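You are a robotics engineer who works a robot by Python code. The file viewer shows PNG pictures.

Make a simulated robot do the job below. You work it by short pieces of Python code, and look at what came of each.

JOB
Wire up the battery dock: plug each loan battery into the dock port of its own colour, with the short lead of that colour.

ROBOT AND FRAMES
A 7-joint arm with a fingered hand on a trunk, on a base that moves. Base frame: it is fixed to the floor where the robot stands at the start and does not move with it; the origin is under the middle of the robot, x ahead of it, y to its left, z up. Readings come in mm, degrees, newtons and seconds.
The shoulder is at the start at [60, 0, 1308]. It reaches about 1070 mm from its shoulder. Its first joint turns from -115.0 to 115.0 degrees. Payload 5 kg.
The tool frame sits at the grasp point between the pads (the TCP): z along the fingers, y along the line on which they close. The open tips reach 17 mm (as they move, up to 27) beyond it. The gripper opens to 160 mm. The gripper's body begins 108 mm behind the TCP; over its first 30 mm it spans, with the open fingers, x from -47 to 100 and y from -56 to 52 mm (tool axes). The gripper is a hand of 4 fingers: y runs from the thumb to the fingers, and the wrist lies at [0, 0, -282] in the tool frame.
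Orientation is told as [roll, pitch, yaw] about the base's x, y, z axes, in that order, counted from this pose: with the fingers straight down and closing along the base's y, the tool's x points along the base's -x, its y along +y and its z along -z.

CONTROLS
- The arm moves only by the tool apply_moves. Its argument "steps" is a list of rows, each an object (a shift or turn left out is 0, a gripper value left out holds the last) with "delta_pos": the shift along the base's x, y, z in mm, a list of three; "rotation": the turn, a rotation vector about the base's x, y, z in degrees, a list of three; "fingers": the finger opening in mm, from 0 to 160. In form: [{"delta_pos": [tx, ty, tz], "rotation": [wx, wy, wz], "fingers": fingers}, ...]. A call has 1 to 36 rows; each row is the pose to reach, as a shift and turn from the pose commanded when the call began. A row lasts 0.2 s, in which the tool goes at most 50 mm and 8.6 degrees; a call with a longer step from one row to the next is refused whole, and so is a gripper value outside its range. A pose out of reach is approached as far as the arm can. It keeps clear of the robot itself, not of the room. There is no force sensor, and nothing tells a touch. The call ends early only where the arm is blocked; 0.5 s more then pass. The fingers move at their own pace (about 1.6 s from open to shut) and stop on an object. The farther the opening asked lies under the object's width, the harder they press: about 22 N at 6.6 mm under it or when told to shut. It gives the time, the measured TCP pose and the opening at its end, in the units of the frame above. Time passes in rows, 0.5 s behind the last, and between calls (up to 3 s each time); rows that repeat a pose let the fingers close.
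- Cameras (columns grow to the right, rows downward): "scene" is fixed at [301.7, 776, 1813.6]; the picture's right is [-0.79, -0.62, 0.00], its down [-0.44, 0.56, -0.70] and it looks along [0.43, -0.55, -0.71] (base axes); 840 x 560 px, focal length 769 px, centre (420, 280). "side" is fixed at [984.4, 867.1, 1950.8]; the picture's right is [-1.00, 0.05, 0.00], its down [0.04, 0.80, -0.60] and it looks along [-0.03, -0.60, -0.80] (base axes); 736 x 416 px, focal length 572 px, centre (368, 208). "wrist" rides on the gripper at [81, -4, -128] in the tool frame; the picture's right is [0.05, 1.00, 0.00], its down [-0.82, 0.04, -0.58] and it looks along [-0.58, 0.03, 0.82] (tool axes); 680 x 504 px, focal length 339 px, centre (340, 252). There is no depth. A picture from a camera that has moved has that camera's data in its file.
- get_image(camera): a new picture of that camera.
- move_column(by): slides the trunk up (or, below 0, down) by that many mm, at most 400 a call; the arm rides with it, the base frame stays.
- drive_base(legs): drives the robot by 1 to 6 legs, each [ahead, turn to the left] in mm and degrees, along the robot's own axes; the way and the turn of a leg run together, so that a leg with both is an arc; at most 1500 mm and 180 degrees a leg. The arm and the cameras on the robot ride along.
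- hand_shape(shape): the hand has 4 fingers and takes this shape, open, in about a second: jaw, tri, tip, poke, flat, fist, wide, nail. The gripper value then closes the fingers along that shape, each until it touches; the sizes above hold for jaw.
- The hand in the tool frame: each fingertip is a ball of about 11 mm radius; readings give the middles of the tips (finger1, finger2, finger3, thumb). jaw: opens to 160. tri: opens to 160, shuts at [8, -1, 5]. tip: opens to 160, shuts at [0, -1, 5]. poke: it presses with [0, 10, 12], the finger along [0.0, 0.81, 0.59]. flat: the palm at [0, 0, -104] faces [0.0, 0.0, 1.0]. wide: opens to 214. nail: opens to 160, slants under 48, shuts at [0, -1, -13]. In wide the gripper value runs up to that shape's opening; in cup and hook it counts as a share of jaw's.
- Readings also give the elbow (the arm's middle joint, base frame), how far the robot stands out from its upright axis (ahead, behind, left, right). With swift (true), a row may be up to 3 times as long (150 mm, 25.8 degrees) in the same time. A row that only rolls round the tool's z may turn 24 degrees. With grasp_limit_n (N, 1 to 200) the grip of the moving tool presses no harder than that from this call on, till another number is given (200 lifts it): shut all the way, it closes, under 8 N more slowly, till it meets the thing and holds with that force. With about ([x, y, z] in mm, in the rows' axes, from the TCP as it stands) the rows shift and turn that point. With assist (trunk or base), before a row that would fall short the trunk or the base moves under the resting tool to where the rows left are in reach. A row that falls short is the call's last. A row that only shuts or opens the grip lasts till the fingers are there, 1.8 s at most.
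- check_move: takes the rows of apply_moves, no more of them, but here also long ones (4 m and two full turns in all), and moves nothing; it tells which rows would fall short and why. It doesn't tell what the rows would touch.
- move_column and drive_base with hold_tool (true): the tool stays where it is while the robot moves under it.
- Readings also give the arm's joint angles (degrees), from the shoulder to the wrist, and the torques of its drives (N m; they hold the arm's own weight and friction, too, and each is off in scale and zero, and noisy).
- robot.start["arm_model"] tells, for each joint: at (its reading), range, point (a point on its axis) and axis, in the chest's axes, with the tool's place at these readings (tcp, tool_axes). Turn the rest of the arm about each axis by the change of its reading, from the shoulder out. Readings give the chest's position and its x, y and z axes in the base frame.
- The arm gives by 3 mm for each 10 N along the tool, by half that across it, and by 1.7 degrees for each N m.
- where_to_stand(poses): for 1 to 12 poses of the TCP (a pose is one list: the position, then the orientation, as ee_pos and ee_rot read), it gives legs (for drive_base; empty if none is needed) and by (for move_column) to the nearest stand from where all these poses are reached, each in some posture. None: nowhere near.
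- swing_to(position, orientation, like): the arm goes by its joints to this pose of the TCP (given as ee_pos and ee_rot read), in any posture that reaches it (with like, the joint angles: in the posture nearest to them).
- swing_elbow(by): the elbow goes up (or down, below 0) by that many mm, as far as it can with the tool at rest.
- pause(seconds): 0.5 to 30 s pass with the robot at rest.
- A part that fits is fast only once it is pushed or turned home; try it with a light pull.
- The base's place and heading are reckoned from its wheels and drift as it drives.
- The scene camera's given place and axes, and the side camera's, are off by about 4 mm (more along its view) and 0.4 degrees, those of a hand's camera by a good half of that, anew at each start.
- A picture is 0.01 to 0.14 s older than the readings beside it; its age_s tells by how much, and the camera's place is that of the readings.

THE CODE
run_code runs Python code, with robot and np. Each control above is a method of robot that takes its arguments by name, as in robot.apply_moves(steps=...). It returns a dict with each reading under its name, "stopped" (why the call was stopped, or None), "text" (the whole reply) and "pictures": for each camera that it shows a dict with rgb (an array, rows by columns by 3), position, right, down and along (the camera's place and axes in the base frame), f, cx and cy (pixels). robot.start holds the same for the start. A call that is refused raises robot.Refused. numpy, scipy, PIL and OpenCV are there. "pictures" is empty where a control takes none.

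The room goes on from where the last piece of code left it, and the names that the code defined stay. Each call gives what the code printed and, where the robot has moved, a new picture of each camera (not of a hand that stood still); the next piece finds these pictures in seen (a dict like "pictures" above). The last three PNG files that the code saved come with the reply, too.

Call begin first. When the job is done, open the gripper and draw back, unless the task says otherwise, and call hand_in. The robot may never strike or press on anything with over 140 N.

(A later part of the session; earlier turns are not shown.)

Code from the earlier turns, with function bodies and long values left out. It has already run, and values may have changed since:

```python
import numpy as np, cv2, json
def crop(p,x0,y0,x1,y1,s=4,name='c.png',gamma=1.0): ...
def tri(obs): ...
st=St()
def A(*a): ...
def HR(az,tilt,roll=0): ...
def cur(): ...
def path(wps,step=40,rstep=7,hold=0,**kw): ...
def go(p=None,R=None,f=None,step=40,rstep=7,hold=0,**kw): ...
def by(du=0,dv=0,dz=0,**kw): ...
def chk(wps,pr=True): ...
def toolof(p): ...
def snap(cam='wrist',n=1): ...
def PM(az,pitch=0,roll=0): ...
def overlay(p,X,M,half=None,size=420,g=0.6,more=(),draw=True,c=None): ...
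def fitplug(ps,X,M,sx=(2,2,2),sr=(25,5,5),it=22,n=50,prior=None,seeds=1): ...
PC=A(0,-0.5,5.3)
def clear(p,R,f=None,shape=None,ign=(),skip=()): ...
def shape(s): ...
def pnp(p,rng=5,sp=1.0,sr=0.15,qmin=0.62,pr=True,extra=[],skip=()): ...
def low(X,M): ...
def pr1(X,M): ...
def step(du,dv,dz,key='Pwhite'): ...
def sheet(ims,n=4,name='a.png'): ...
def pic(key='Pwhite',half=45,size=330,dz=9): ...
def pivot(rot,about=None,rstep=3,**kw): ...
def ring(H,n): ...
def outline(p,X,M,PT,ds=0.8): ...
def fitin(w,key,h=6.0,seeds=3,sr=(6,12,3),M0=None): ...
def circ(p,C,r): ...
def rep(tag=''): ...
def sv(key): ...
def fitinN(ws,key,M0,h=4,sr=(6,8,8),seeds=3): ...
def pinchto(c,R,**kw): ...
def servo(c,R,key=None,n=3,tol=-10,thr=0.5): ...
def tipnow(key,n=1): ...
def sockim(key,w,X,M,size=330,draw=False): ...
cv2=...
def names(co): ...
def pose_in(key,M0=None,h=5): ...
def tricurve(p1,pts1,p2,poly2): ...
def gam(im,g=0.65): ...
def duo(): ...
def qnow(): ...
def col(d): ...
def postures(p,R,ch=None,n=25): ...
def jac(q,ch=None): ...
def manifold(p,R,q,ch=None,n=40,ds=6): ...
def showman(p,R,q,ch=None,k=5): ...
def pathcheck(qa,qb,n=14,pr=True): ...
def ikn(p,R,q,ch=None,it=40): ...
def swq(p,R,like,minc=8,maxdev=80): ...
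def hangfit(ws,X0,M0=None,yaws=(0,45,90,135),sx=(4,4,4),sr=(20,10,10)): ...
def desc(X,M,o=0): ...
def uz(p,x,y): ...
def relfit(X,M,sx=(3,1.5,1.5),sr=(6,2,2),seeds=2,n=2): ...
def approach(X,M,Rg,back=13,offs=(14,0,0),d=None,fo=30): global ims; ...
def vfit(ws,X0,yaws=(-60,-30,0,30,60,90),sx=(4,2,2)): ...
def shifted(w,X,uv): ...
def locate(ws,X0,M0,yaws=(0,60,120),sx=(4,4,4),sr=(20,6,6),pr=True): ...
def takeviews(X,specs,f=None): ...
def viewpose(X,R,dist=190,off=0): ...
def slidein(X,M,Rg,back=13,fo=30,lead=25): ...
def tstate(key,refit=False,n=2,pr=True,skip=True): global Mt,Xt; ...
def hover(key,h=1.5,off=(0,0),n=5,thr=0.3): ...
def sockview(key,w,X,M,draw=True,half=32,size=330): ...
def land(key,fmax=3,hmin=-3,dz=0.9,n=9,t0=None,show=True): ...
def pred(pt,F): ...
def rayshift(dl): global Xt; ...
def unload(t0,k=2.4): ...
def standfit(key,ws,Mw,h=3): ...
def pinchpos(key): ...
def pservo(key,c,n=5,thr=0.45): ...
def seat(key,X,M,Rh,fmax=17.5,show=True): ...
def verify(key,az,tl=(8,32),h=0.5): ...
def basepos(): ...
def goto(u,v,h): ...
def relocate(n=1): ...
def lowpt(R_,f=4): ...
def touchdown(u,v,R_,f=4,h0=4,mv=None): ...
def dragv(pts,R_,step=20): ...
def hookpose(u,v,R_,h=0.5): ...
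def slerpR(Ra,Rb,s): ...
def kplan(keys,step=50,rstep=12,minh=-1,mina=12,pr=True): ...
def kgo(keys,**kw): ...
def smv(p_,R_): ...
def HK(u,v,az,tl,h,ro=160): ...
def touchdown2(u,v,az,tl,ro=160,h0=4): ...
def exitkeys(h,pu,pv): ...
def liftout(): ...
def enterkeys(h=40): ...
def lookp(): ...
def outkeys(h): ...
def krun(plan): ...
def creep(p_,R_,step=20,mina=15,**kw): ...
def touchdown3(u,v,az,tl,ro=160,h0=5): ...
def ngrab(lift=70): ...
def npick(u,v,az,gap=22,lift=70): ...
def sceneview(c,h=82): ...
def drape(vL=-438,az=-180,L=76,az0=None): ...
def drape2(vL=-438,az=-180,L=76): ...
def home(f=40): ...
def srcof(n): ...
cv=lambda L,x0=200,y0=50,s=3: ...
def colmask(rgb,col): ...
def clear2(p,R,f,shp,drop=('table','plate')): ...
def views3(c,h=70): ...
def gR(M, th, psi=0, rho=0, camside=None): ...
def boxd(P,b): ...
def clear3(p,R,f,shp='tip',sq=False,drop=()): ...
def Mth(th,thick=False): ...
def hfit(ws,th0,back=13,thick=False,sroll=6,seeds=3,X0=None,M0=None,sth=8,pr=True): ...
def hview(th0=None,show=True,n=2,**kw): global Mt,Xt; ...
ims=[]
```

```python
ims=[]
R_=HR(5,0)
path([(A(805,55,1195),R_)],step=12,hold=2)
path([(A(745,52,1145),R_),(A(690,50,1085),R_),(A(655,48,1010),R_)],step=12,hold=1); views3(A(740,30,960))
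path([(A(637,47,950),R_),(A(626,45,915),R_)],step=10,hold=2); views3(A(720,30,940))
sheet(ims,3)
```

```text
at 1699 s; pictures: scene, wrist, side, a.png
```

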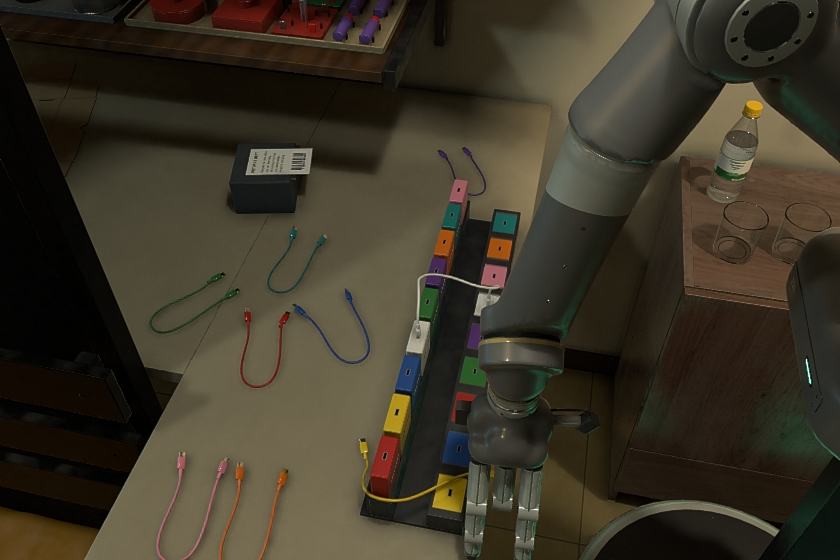

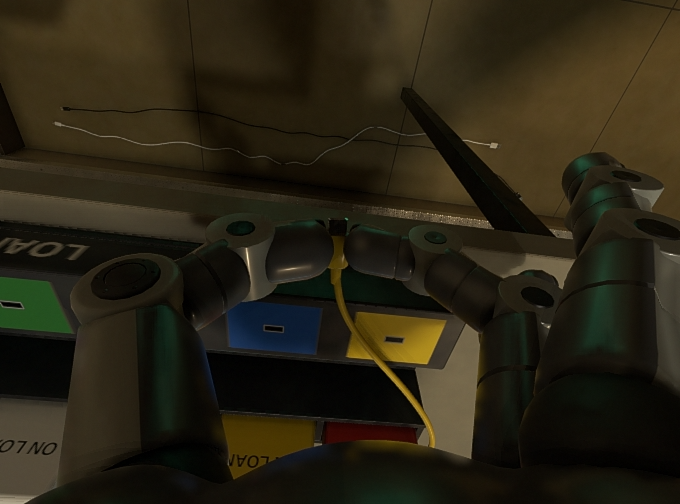

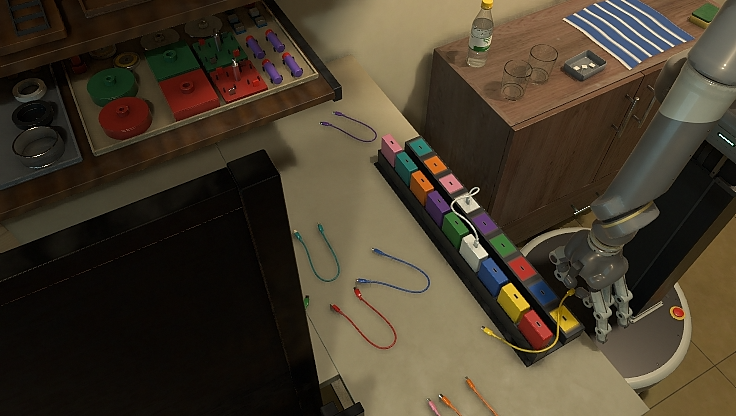

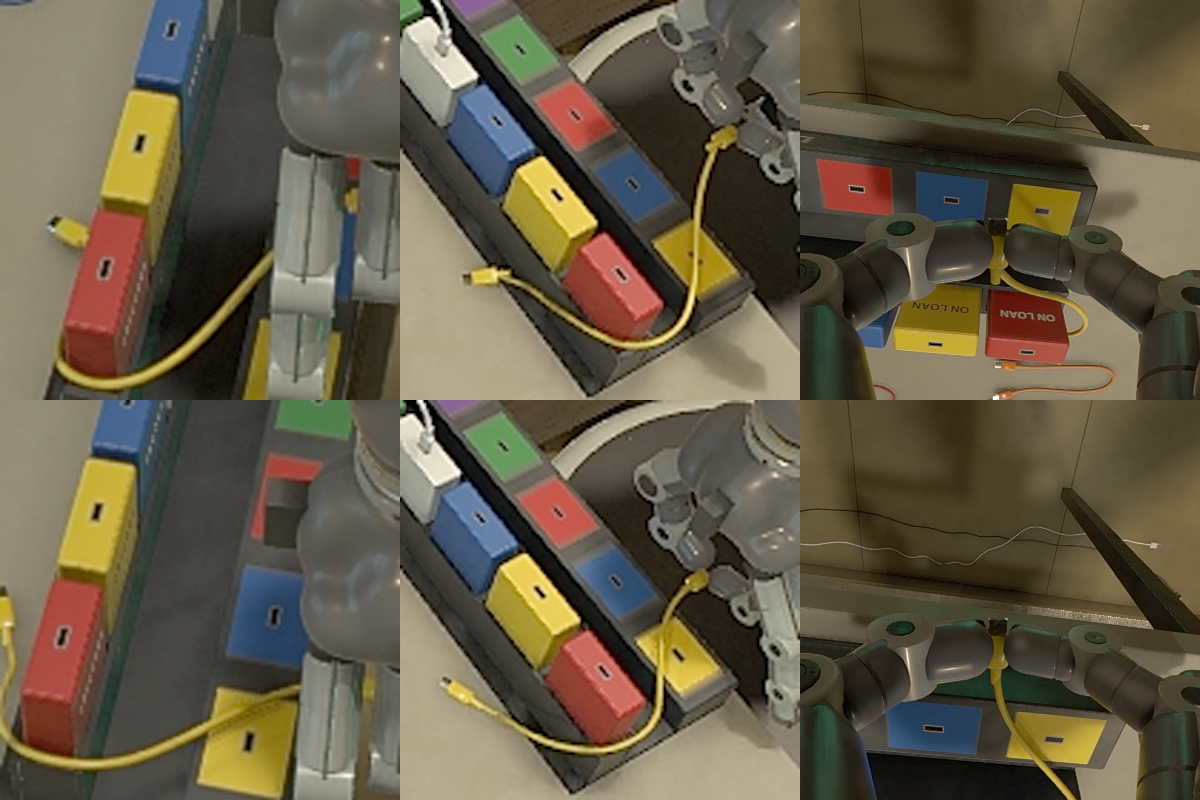

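```python
ims=[]
go(f=24,hold=5,tol=-10); views3(A(720,60,940))
by(-12,0,45,step=15,hold=2); sc,sd,w=views3(A(720,60,940))
sheet(ims,3)
```

```text
at 1703 s; pictures: scene, wrist, side, a.png
```

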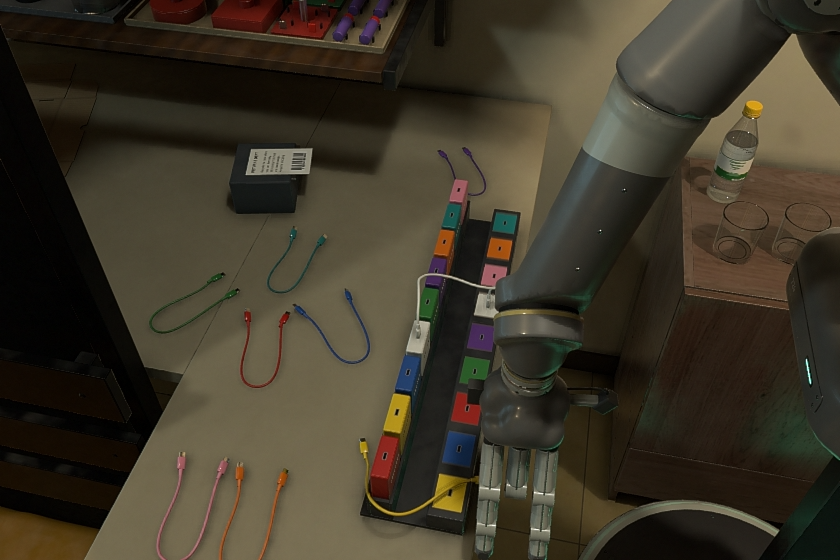

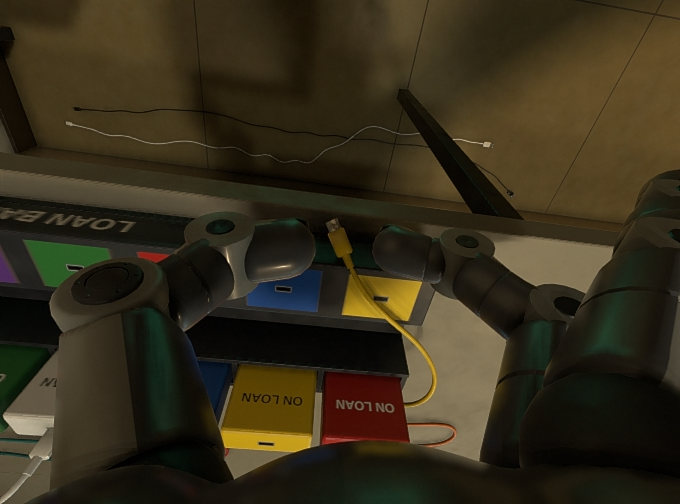

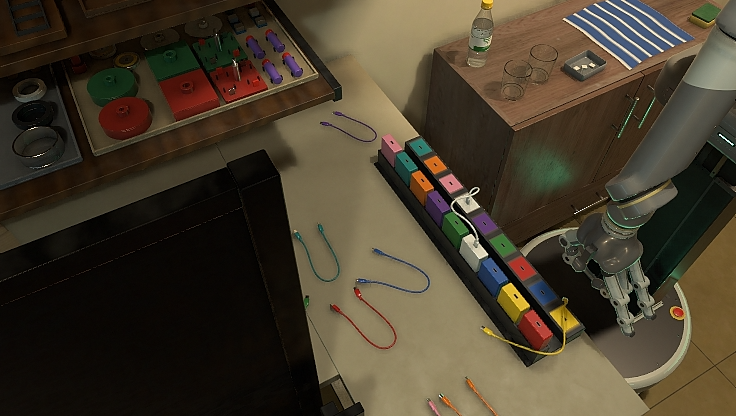

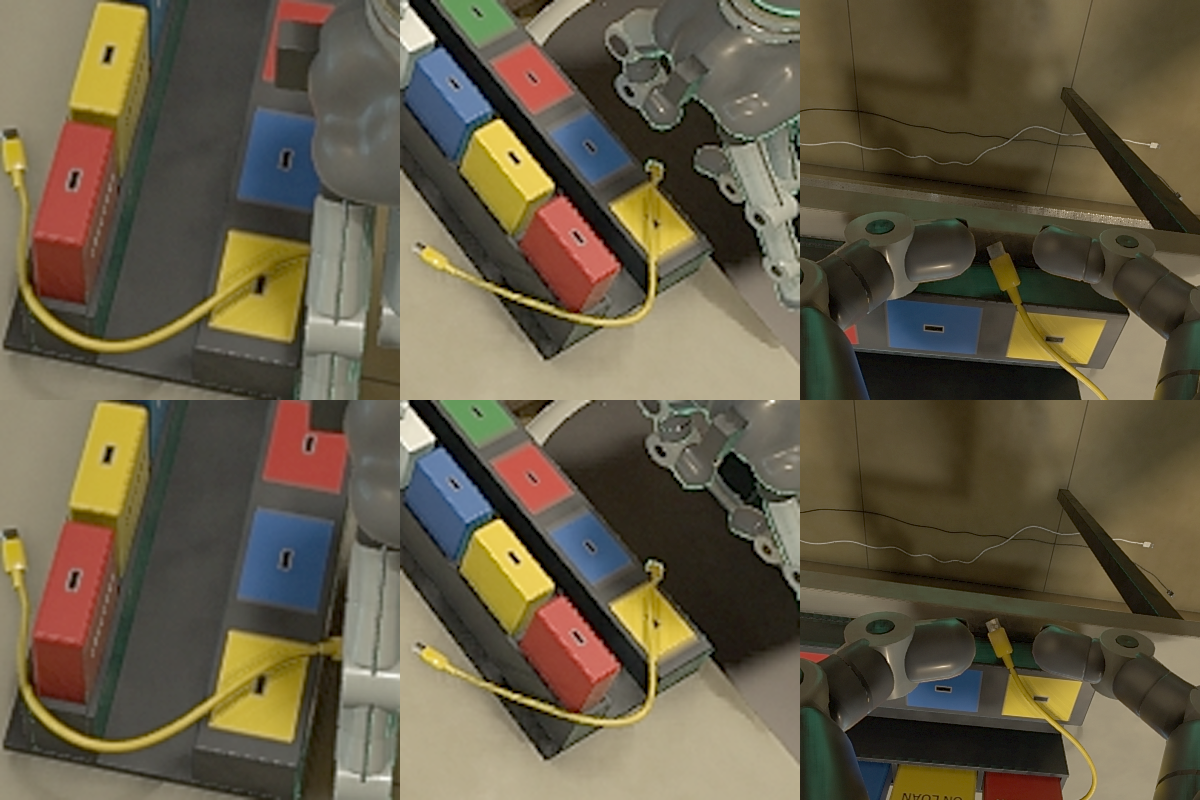

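```python
ims=[]
X0,e=tri([(sd,566,301),(w,340,242)]); print(X0,e)
go(A(610,45,1040),HR(5,0)); shape('tip'); go(f=50)
def look3(X0,specs,f=50,off=8):
    ws=[]
    for az,tl,d in specs:
        R_=HR(az,tl); p_=viewpose(X0,R_,d,off=off); c_=clear(p_,R_,f)
        if c_[0]>5 and chk([(p_,R_)],pr=False): go(p_,R_,f=f,hold=3); w=pnp(snap('wrist',2),pr=False); w['mask']=None; ws.append(w)
        else: print('skip',az,tl,c_)
    return ws
ws=look3(X0,[(20,-10,200),(60,10,195),(-15,12,195)])
res=[]
for rl in (-30,0,30): res+=fitplug(ws,X0+A(-6,-3,-4),PM(-150,35,rl),sx=(2,2,2),sr=(12,8,8),seeds=1)
res.sort(key=lambda r:-r[0])
for s,X,M in res: print(round(s,3),np.round(X,1),np.round(M[:,0],2),np.round(M[:,1],2))
s,X,M=res[0]; sheet([overlay(w,X,M,size=400,half=45) for w in ws],3); print(qnow())
```

```text
[653.19  50.61 906.13] [1.74, 1.74]
0.695 [647.8  47.1 902.2] [-0.68 -0.47 -0.56] [ 0.56 -0.83  0.03]
0.691 [647.8  46.9 902.5] [-0.67 -0.48 -0.57] [ 0.64 -0.77 -0.09]
0.689 [648.   47.  901.6] [-0.67 -0.48 -0.57] [ 0.41 -0.88  0.25]
[-35.5, 39.3, -14.4, 129.7, 24.3, 3.2, -75.7]
at 1714 s; pictures: scene, wrist, side, a.png
```

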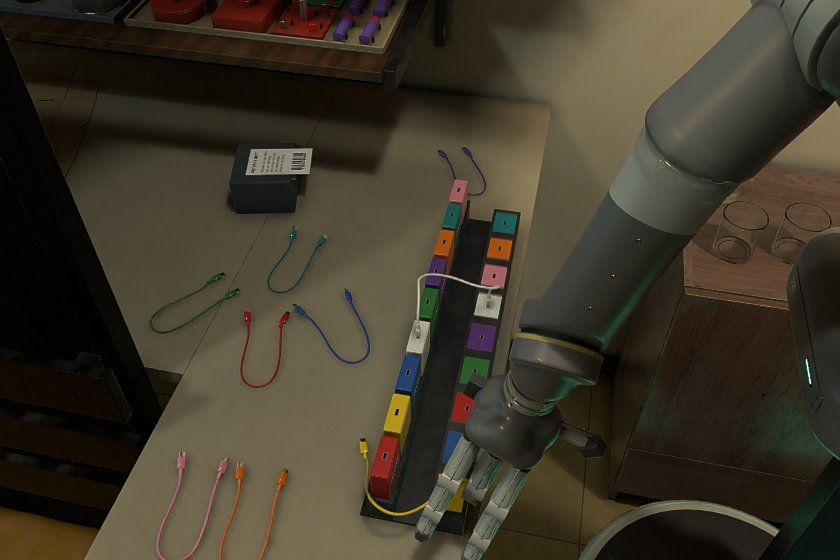

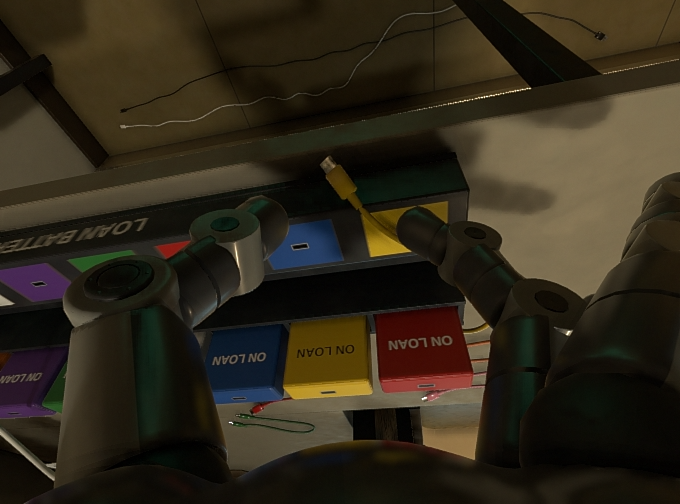

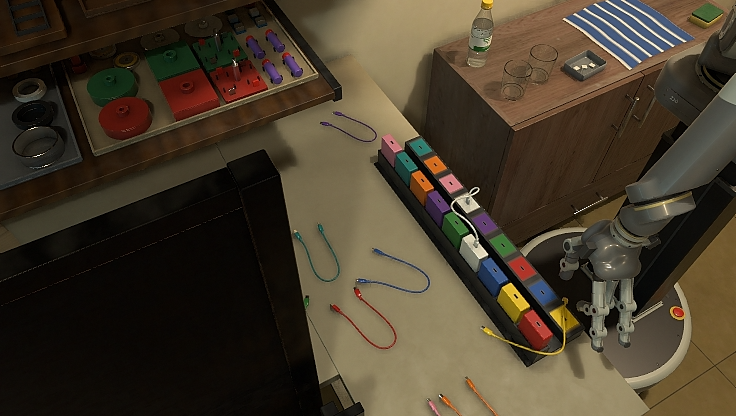

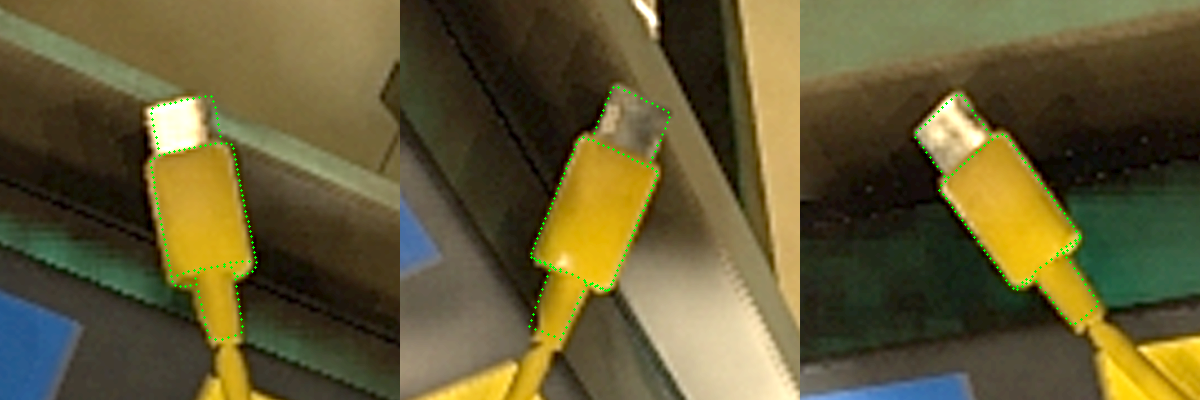

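```python
go(A(680,90,1030),HR(-15,0),f=60); go(A(745,125,1025),HR(-10,0),hold=2); w1=pnp(snap('wrist',2))
go(A(740,130,1025),HR(-70,0),hold=2); w2=pnp(snap('wrist',2))
crop(w1,200,30,500,330,3,'a.png',0.6); crop(w2,200,30,500,330,3,'b.png',0.6); print(qnow())
```

```text
pnp [-0.09  0.78 -0.05  0.2  -0.21 -0.25] n 4 good 4 med 0.07
pnp [ 0.23  1.63  0.43 -0.12 -0.2  -0.06] n 7 good 7 med 0.08
[-50.1, 47.9, -37.1, 101.3, 25.8, 52.0, -40.8]
at 1718 s; pictures: scene, wrist, side, a.png, b.png
```

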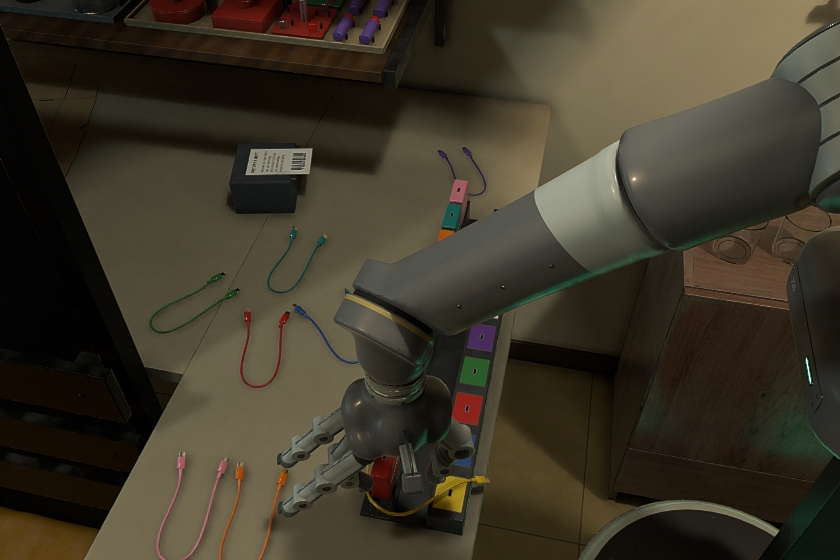

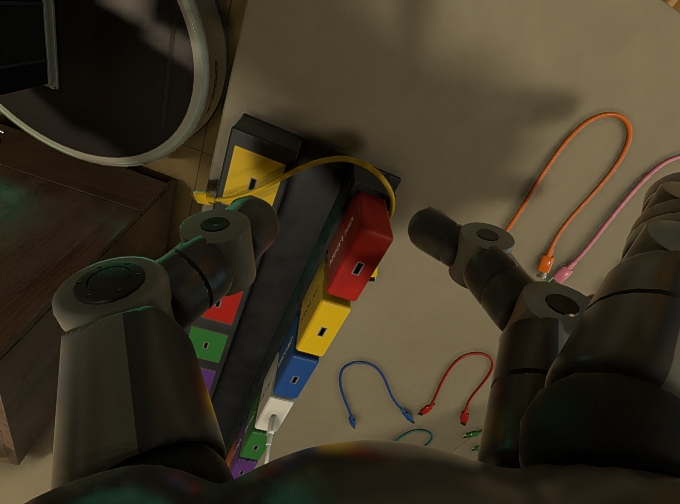

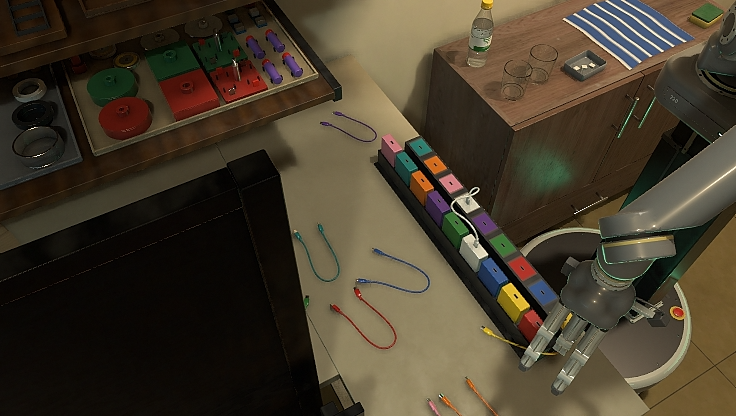

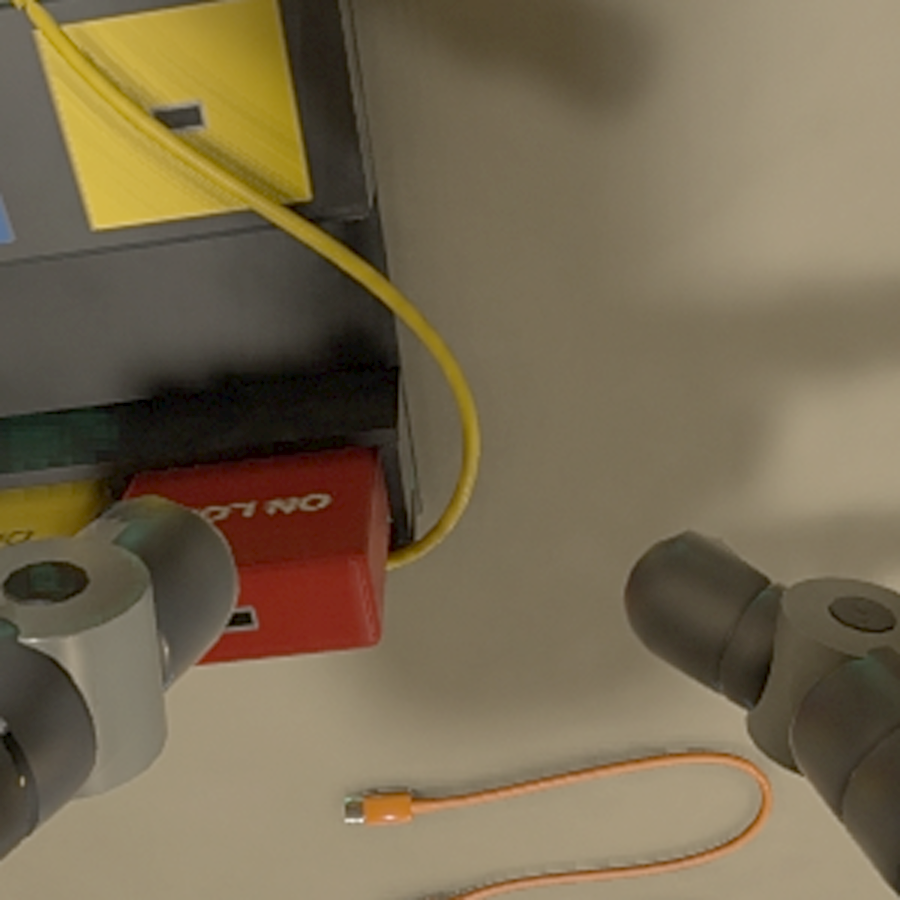

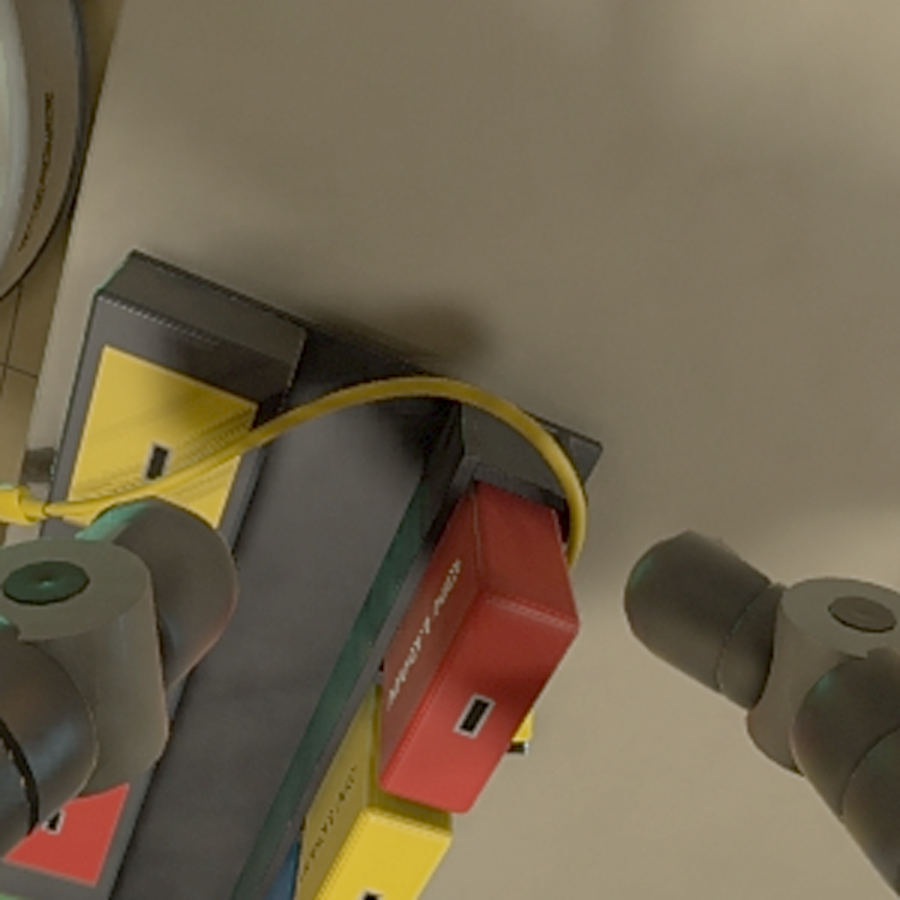

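```python
p1=cv([(150,125),(250,198),(330,248),(390,295),(440,350),(468,420),(465,490)],200,30,3)
p2=cv([(50,510),(150,485),(250,440),(320,408),(380,388),(430,385),(480,397),(530,428),(565,470),(578,520)],200,30,3)
C=tricurve(w1,p1,w2,p2)
P=C[3]*0.5+C[4]*0.5; d=C[4]-C[3]; az=np.degrees(np.arctan2(d[1],d[0])); print(P,az)
R_=HR(az,0); print(clear(P-R_@PC,R_,16,'tip'),clear(P-R_@PC,R_,0,'tip'))
```

```text
[250.    71.67] [688.9  75.7 911.9] 0.01
[283.33  96.  ] [705.8  93.3 910.6] 0.03
[310.   112.67] [714.4 110.9 928.5] 0.01
[330.   128.33] [725.5 122.  928.6] 0.02
[346.67 146.67] [737.6 131.3 931.7] 0.0
[356. 170.] [752.6 135.8 936. ] 0.03
[355.   193.33] [767.2 133.5 940.6] 0.1
[731.57 126.63 930.18] 37.649708128971945
(-12.1, 'th', 'bats') (-10.2, 'th', 'bats')
at 1718 s; pictures: none, as the robot has not moved
```

```python
def ridge(p,pts,col,r=4):
    m=colmask(p['rgb'],col).astype(np.float32); out=[]; pts=np.array(pts,float)
    for i,q in enumerate(pts):
        t=pts[min(i+1,len(pts)-1)]-pts[max(i-1,0)]; t/=np.linalg.norm(t); n=A(-t[1],t[0]); s=np.arange(-r,r+.1,.25)
        xy=(q+s[:,None]*n-0.5).astype(np.float32); v=cv2.remap(m,xy[None,:,0],xy[None,:,1],cv2.INTER_LINEAR)[0]
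        out.append(q+n*(s@v/v.sum()) if v.sum()>1 else q)
    return np.array(out)
ps=ridge(sc,[(430,504),(420,509),(410,513),(400,514),(390,514),(381,511),(371,502),(366,485)],'yellow'); print(ps)
C=tricurve(w1,p1[2:],sc,ps)
out=[]
for i in range(1,4):
  for fr in (0,.5):
    P=C[i]*(1-fr)+C[i+1]*fr; d=C[i+1]-C[i]; d/=np.linalg.norm(d); a0=np.degrees(np.arctan2(d[1],d[0])); row=[]
    for da in (-20,-10,0,10):
        for tl in (0,15,25):
            for ro in (0,):
                R_=HR(a0+da,tl); row.append((min(clear(P-R_@PC,R_,14,'tip'),clear(P-R_@PC,R_,0,'tip')),round(a0+da),tl))
    row.sort(key=lambda r:-r[0][0]); print(np.round(P,1),round(a0),row[:2])
```

```text
[[429.03 502.05]
 [419.55 508.  ]
 [409.87 512.5 ]
 [400.02 514.34]
 [390.13 513.17]
 [381.96 509.49]
 [372.38 501.21]
 [367.18 484.65]]
[310.   112.67] [714.8 110.7 927.1] 0.02
[330.   128.33] [725.3 122.  929.4] 0.03
[346.67 146.67] [737.1 131.3 933.3] 0.01
[356. 170.] [752.6 135.8 936.1] 0.04
[355.   193.33] [767.4 133.5 940.4] 0.05
[725.3 122.  929.4] 38 [((9.5, 'th', 'holder'), 18, 25), ((9.4, 'th', 'holder'), 18, 15)]
[731.2 126.7 931.3] 38 [((3.6, 'th', 'holder'), 18, 25), ((3.5, 'th', 'holder'), 18, 15)]
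[737.1 131.3 933.3] 16 [((4.8, 'th', 'holder'), -4, 25), ((4.6, 'th', 'holder'), -4, 15)]
[744.9 133.5 934.7] 16 [((-2.9, 'th', 'holder'), -4, 25), ((-3.1, 'th', 'holder'), -4, 15)]
[752.6 135.8 936.1] -9 [((-3.0, 'th', 'holder'), -29, 25), ((-3.1, 'th', 'holder'), -29, 15)]
[760.  134.6 938.2] -9 [((-7.6, 'th', 'holder'), -29, 25), ((-7.7, 'th', 'holder'), -29, 0)]
at 1718 s; pictures: none, as the robot has not moved
```

```python
ims=[]
P=A(725.3,122,929.2); R_=HR(22,10)
go(A(725,125,1020),R_,f=16); pinchto(P+A(0,0,25),R_,hold=1); w=pnp(snap('wrist',2)); tp,tR=toolof(w); e=tp-cur()[0]
pinchto(P-e,R_,step=10,hold=2,tol=2); w=snap('wrist',2); ims.append(gam(cv2.resize(w['rgb'][100:300,240:440],(400,400))))
go(f=0,hold=4,tol=-10,grasp_limit_n=6); print(st.r['finger_gap'])
pinchto(P+A(0,8,50),R_,step=12,hold=1,tol=0); views3(A(740,80,960))
pinchto(A(740,110,1150),HR(22,0),step=15,hold=1); views3(A(740,80,1050),120)
sheet(ims,4)
```

```text
pnp [ 0.85  0.47 -0.3   0.04 -0.02  0.  ] n 2 good 2 med 0.01
0.0
at 1732 s; pictures: scene, wrist, side, a.png
```

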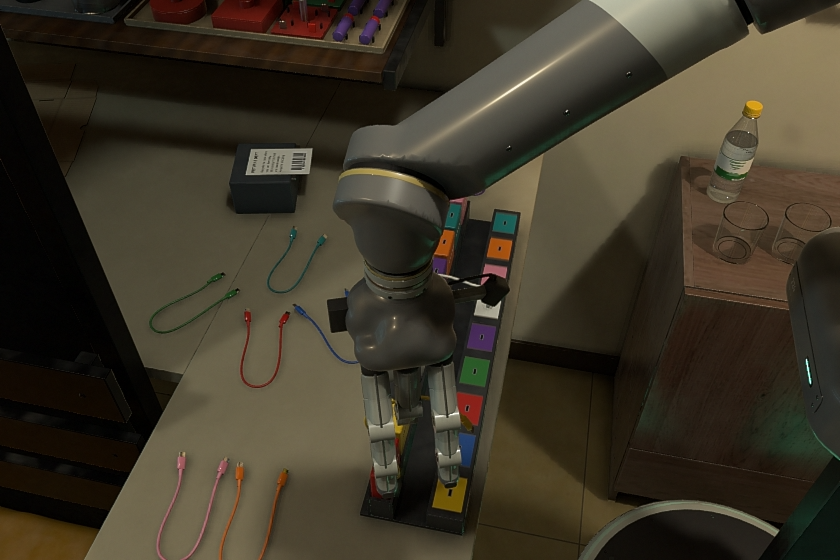

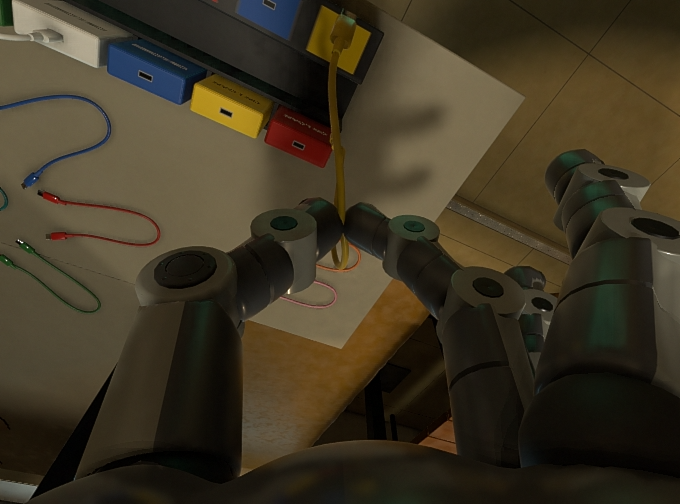

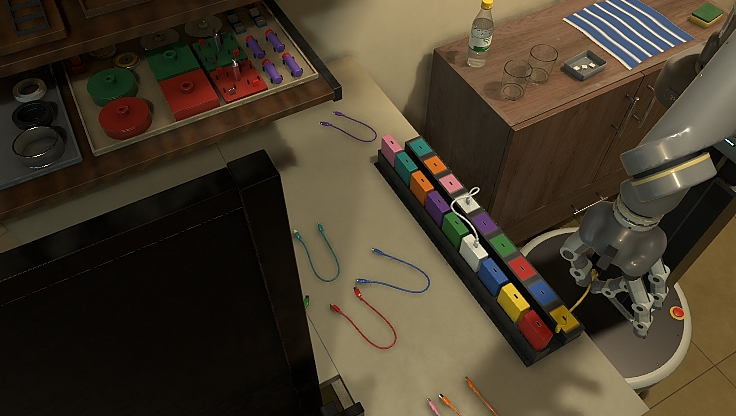

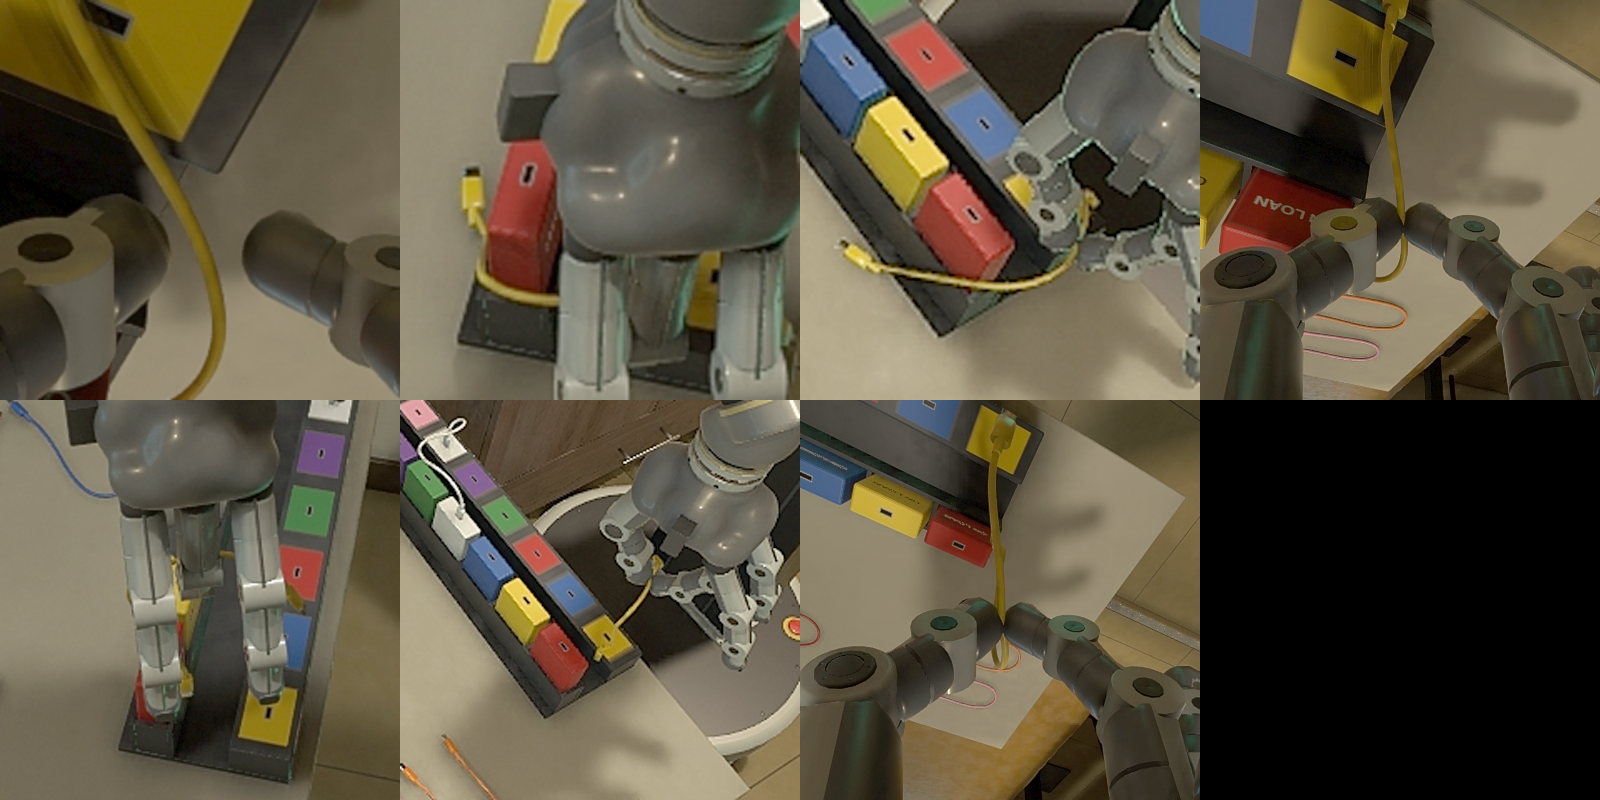

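```python
ims=[]
go(f=0,hold=1,tol=-10,grasp_limit_n=10)
pinchto(A(760,60,1250),HR(0,0),step=20); pinchto(A(800,-150,1260),HR(-90,0),step=20); pinchto(A(760,-370,1240),HR(-180,0),step=20)
pinchto(A(690,-380,1160),HR(-180,0),step=15,hold=4)
sc,sd,w=views3(A(700,-380,1080),90)
sheet(ims,3); print(st.r['finger_gap'],qnow())
```

```text
0.0 [-12.7, 46.7, -65.7, 99.3, 24.4, 77.8, 1.0]
at 1746 s; pictures: scene, wrist, side, a.png
```

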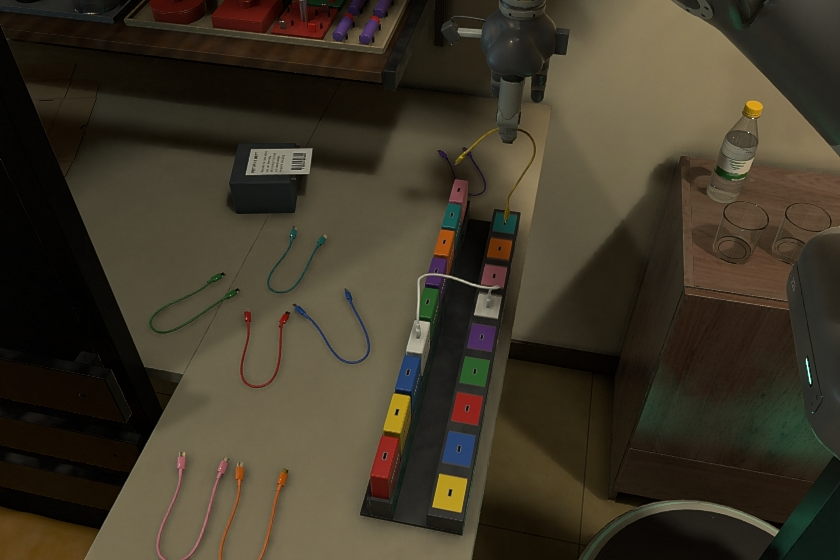

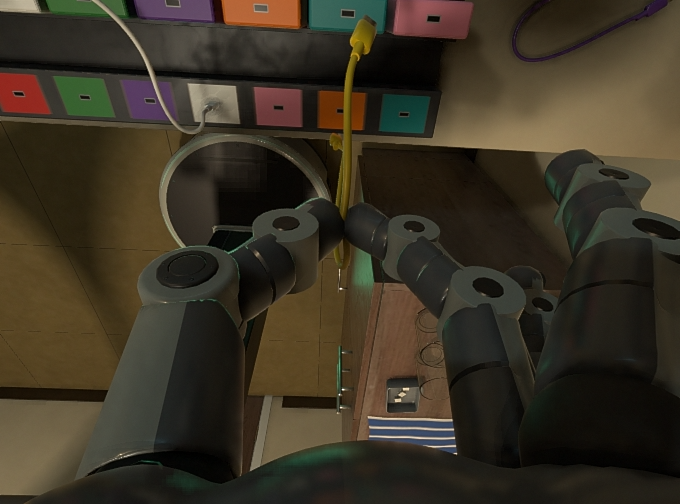

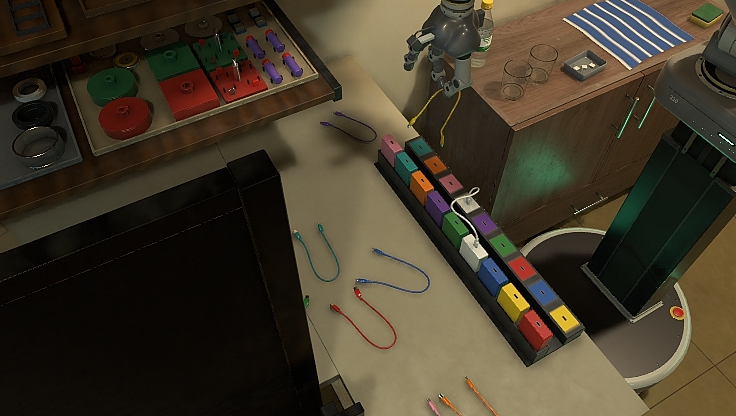

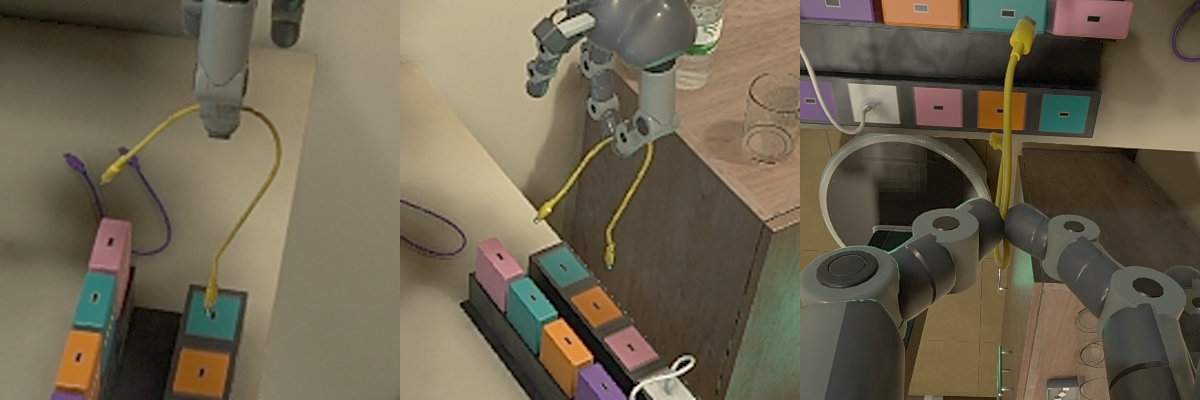

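```python
pc_=cur()[0]+cur()[1]@PC
a_,e1=tri([(sc,459,161),(sd,412,122),(w,364,36)]); b_,e2=tri([(sc,506,215),(sd,443,141),(w,335,142)])
print(a_-pc_,e1,b_-pc_,e2)
print(tri([(sc,536,148),(sd,460,97)])[0]-pc_)
```

```text
[ 72.33  -6.62 -72.31] [2.91, 2.13, 0.97] [  -9.23    6.15 -159.2 ] [2.28, 0.85, 1.48]
[-39.14   4.54 -31.82]
at 1746 s; pictures: none, as the robot has not moved
```

```python
ims=[]; R_=HR(-180,0)
pinchto(A(645,-380,1120),R_,step=12); pinchto(A(648,-380,1066),R_,step=12,hold=1)
pinchto(A(706,-380,1063),R_,step=10,hold=1); views3(A(720,-380,980))
pinchto(A(735,-380,1025),R_,step=10,hold=1); views3(A(730,-380,960))
pinchto(A(768,-380,1000),R_,step=10,hold=2,tol=2); views3(A(740,-380,950))
sheet(ims,3)
```

```text
at 1755 s; pictures: scene, wrist, side, a.png
```

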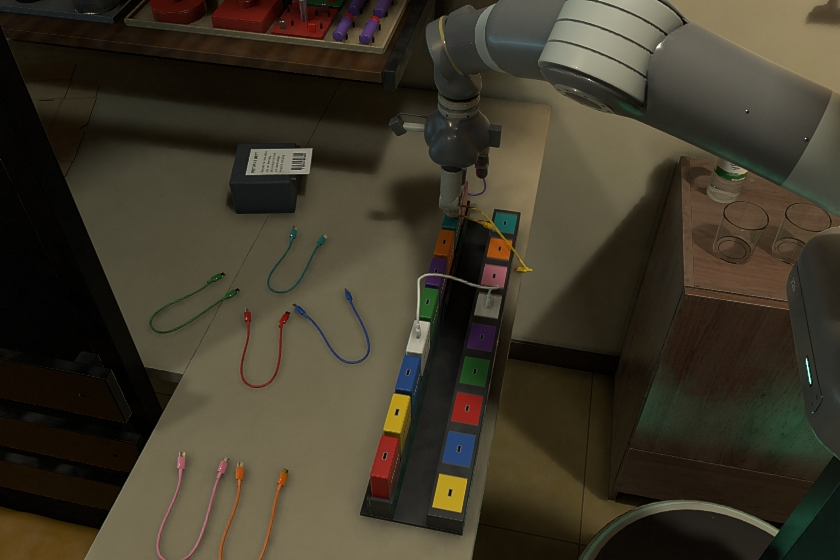

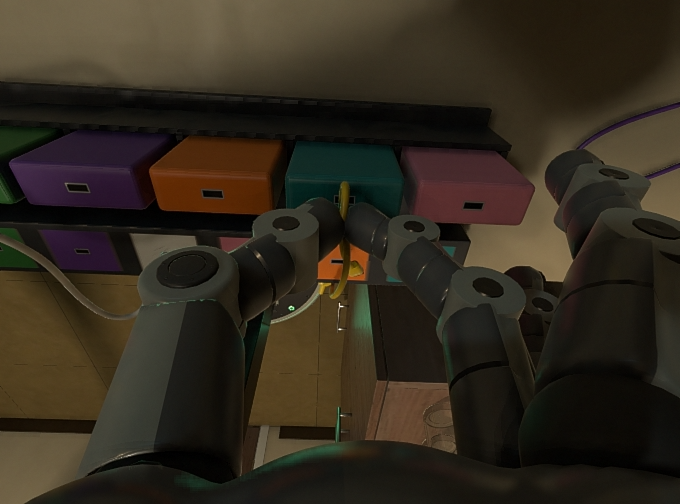

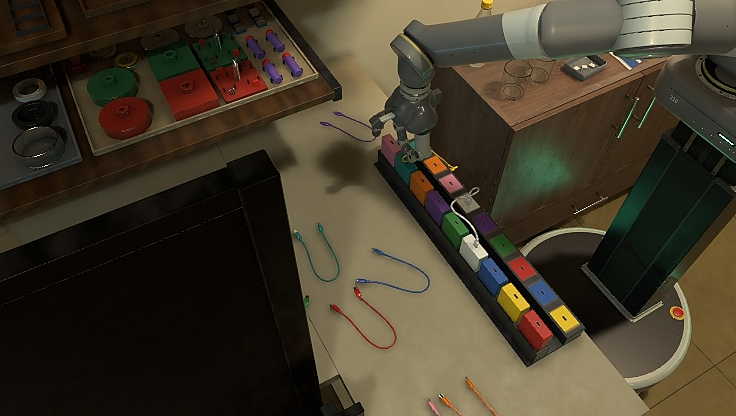

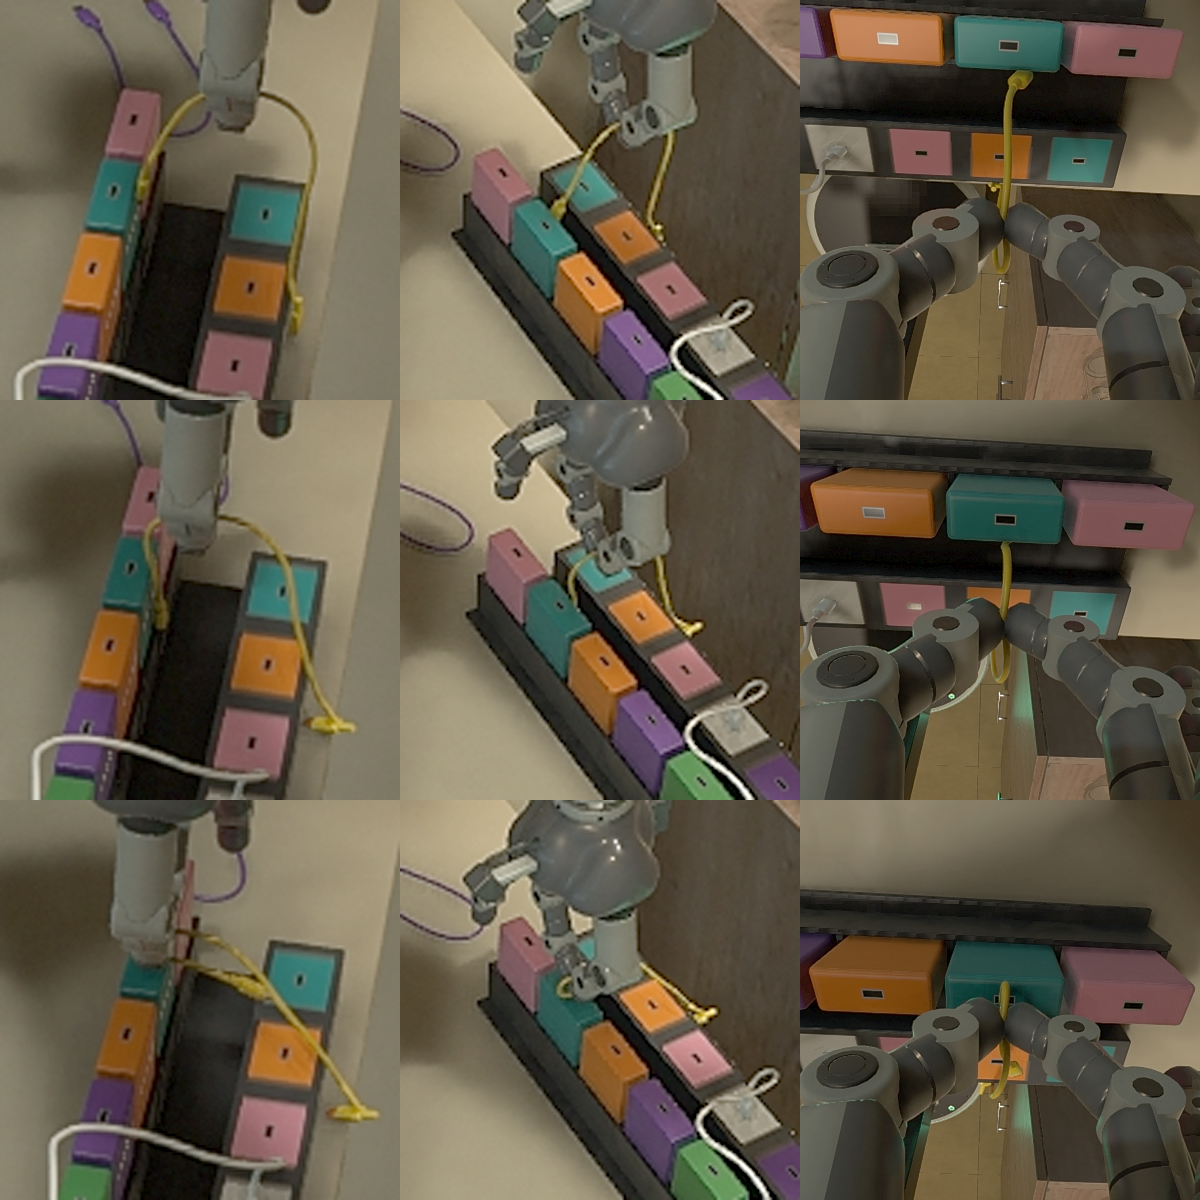

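```python
ims=[]
pinchto(A(745,-380,1040),R_,step=12,tol=0); pinchto(A(720,-380,1100),R_,step=12,hold=2); views3(A(720,-380,1000),80)
sheet(ims,3)
```

```text
at 1760 s; pictures: scene, wrist, side, a.png
```

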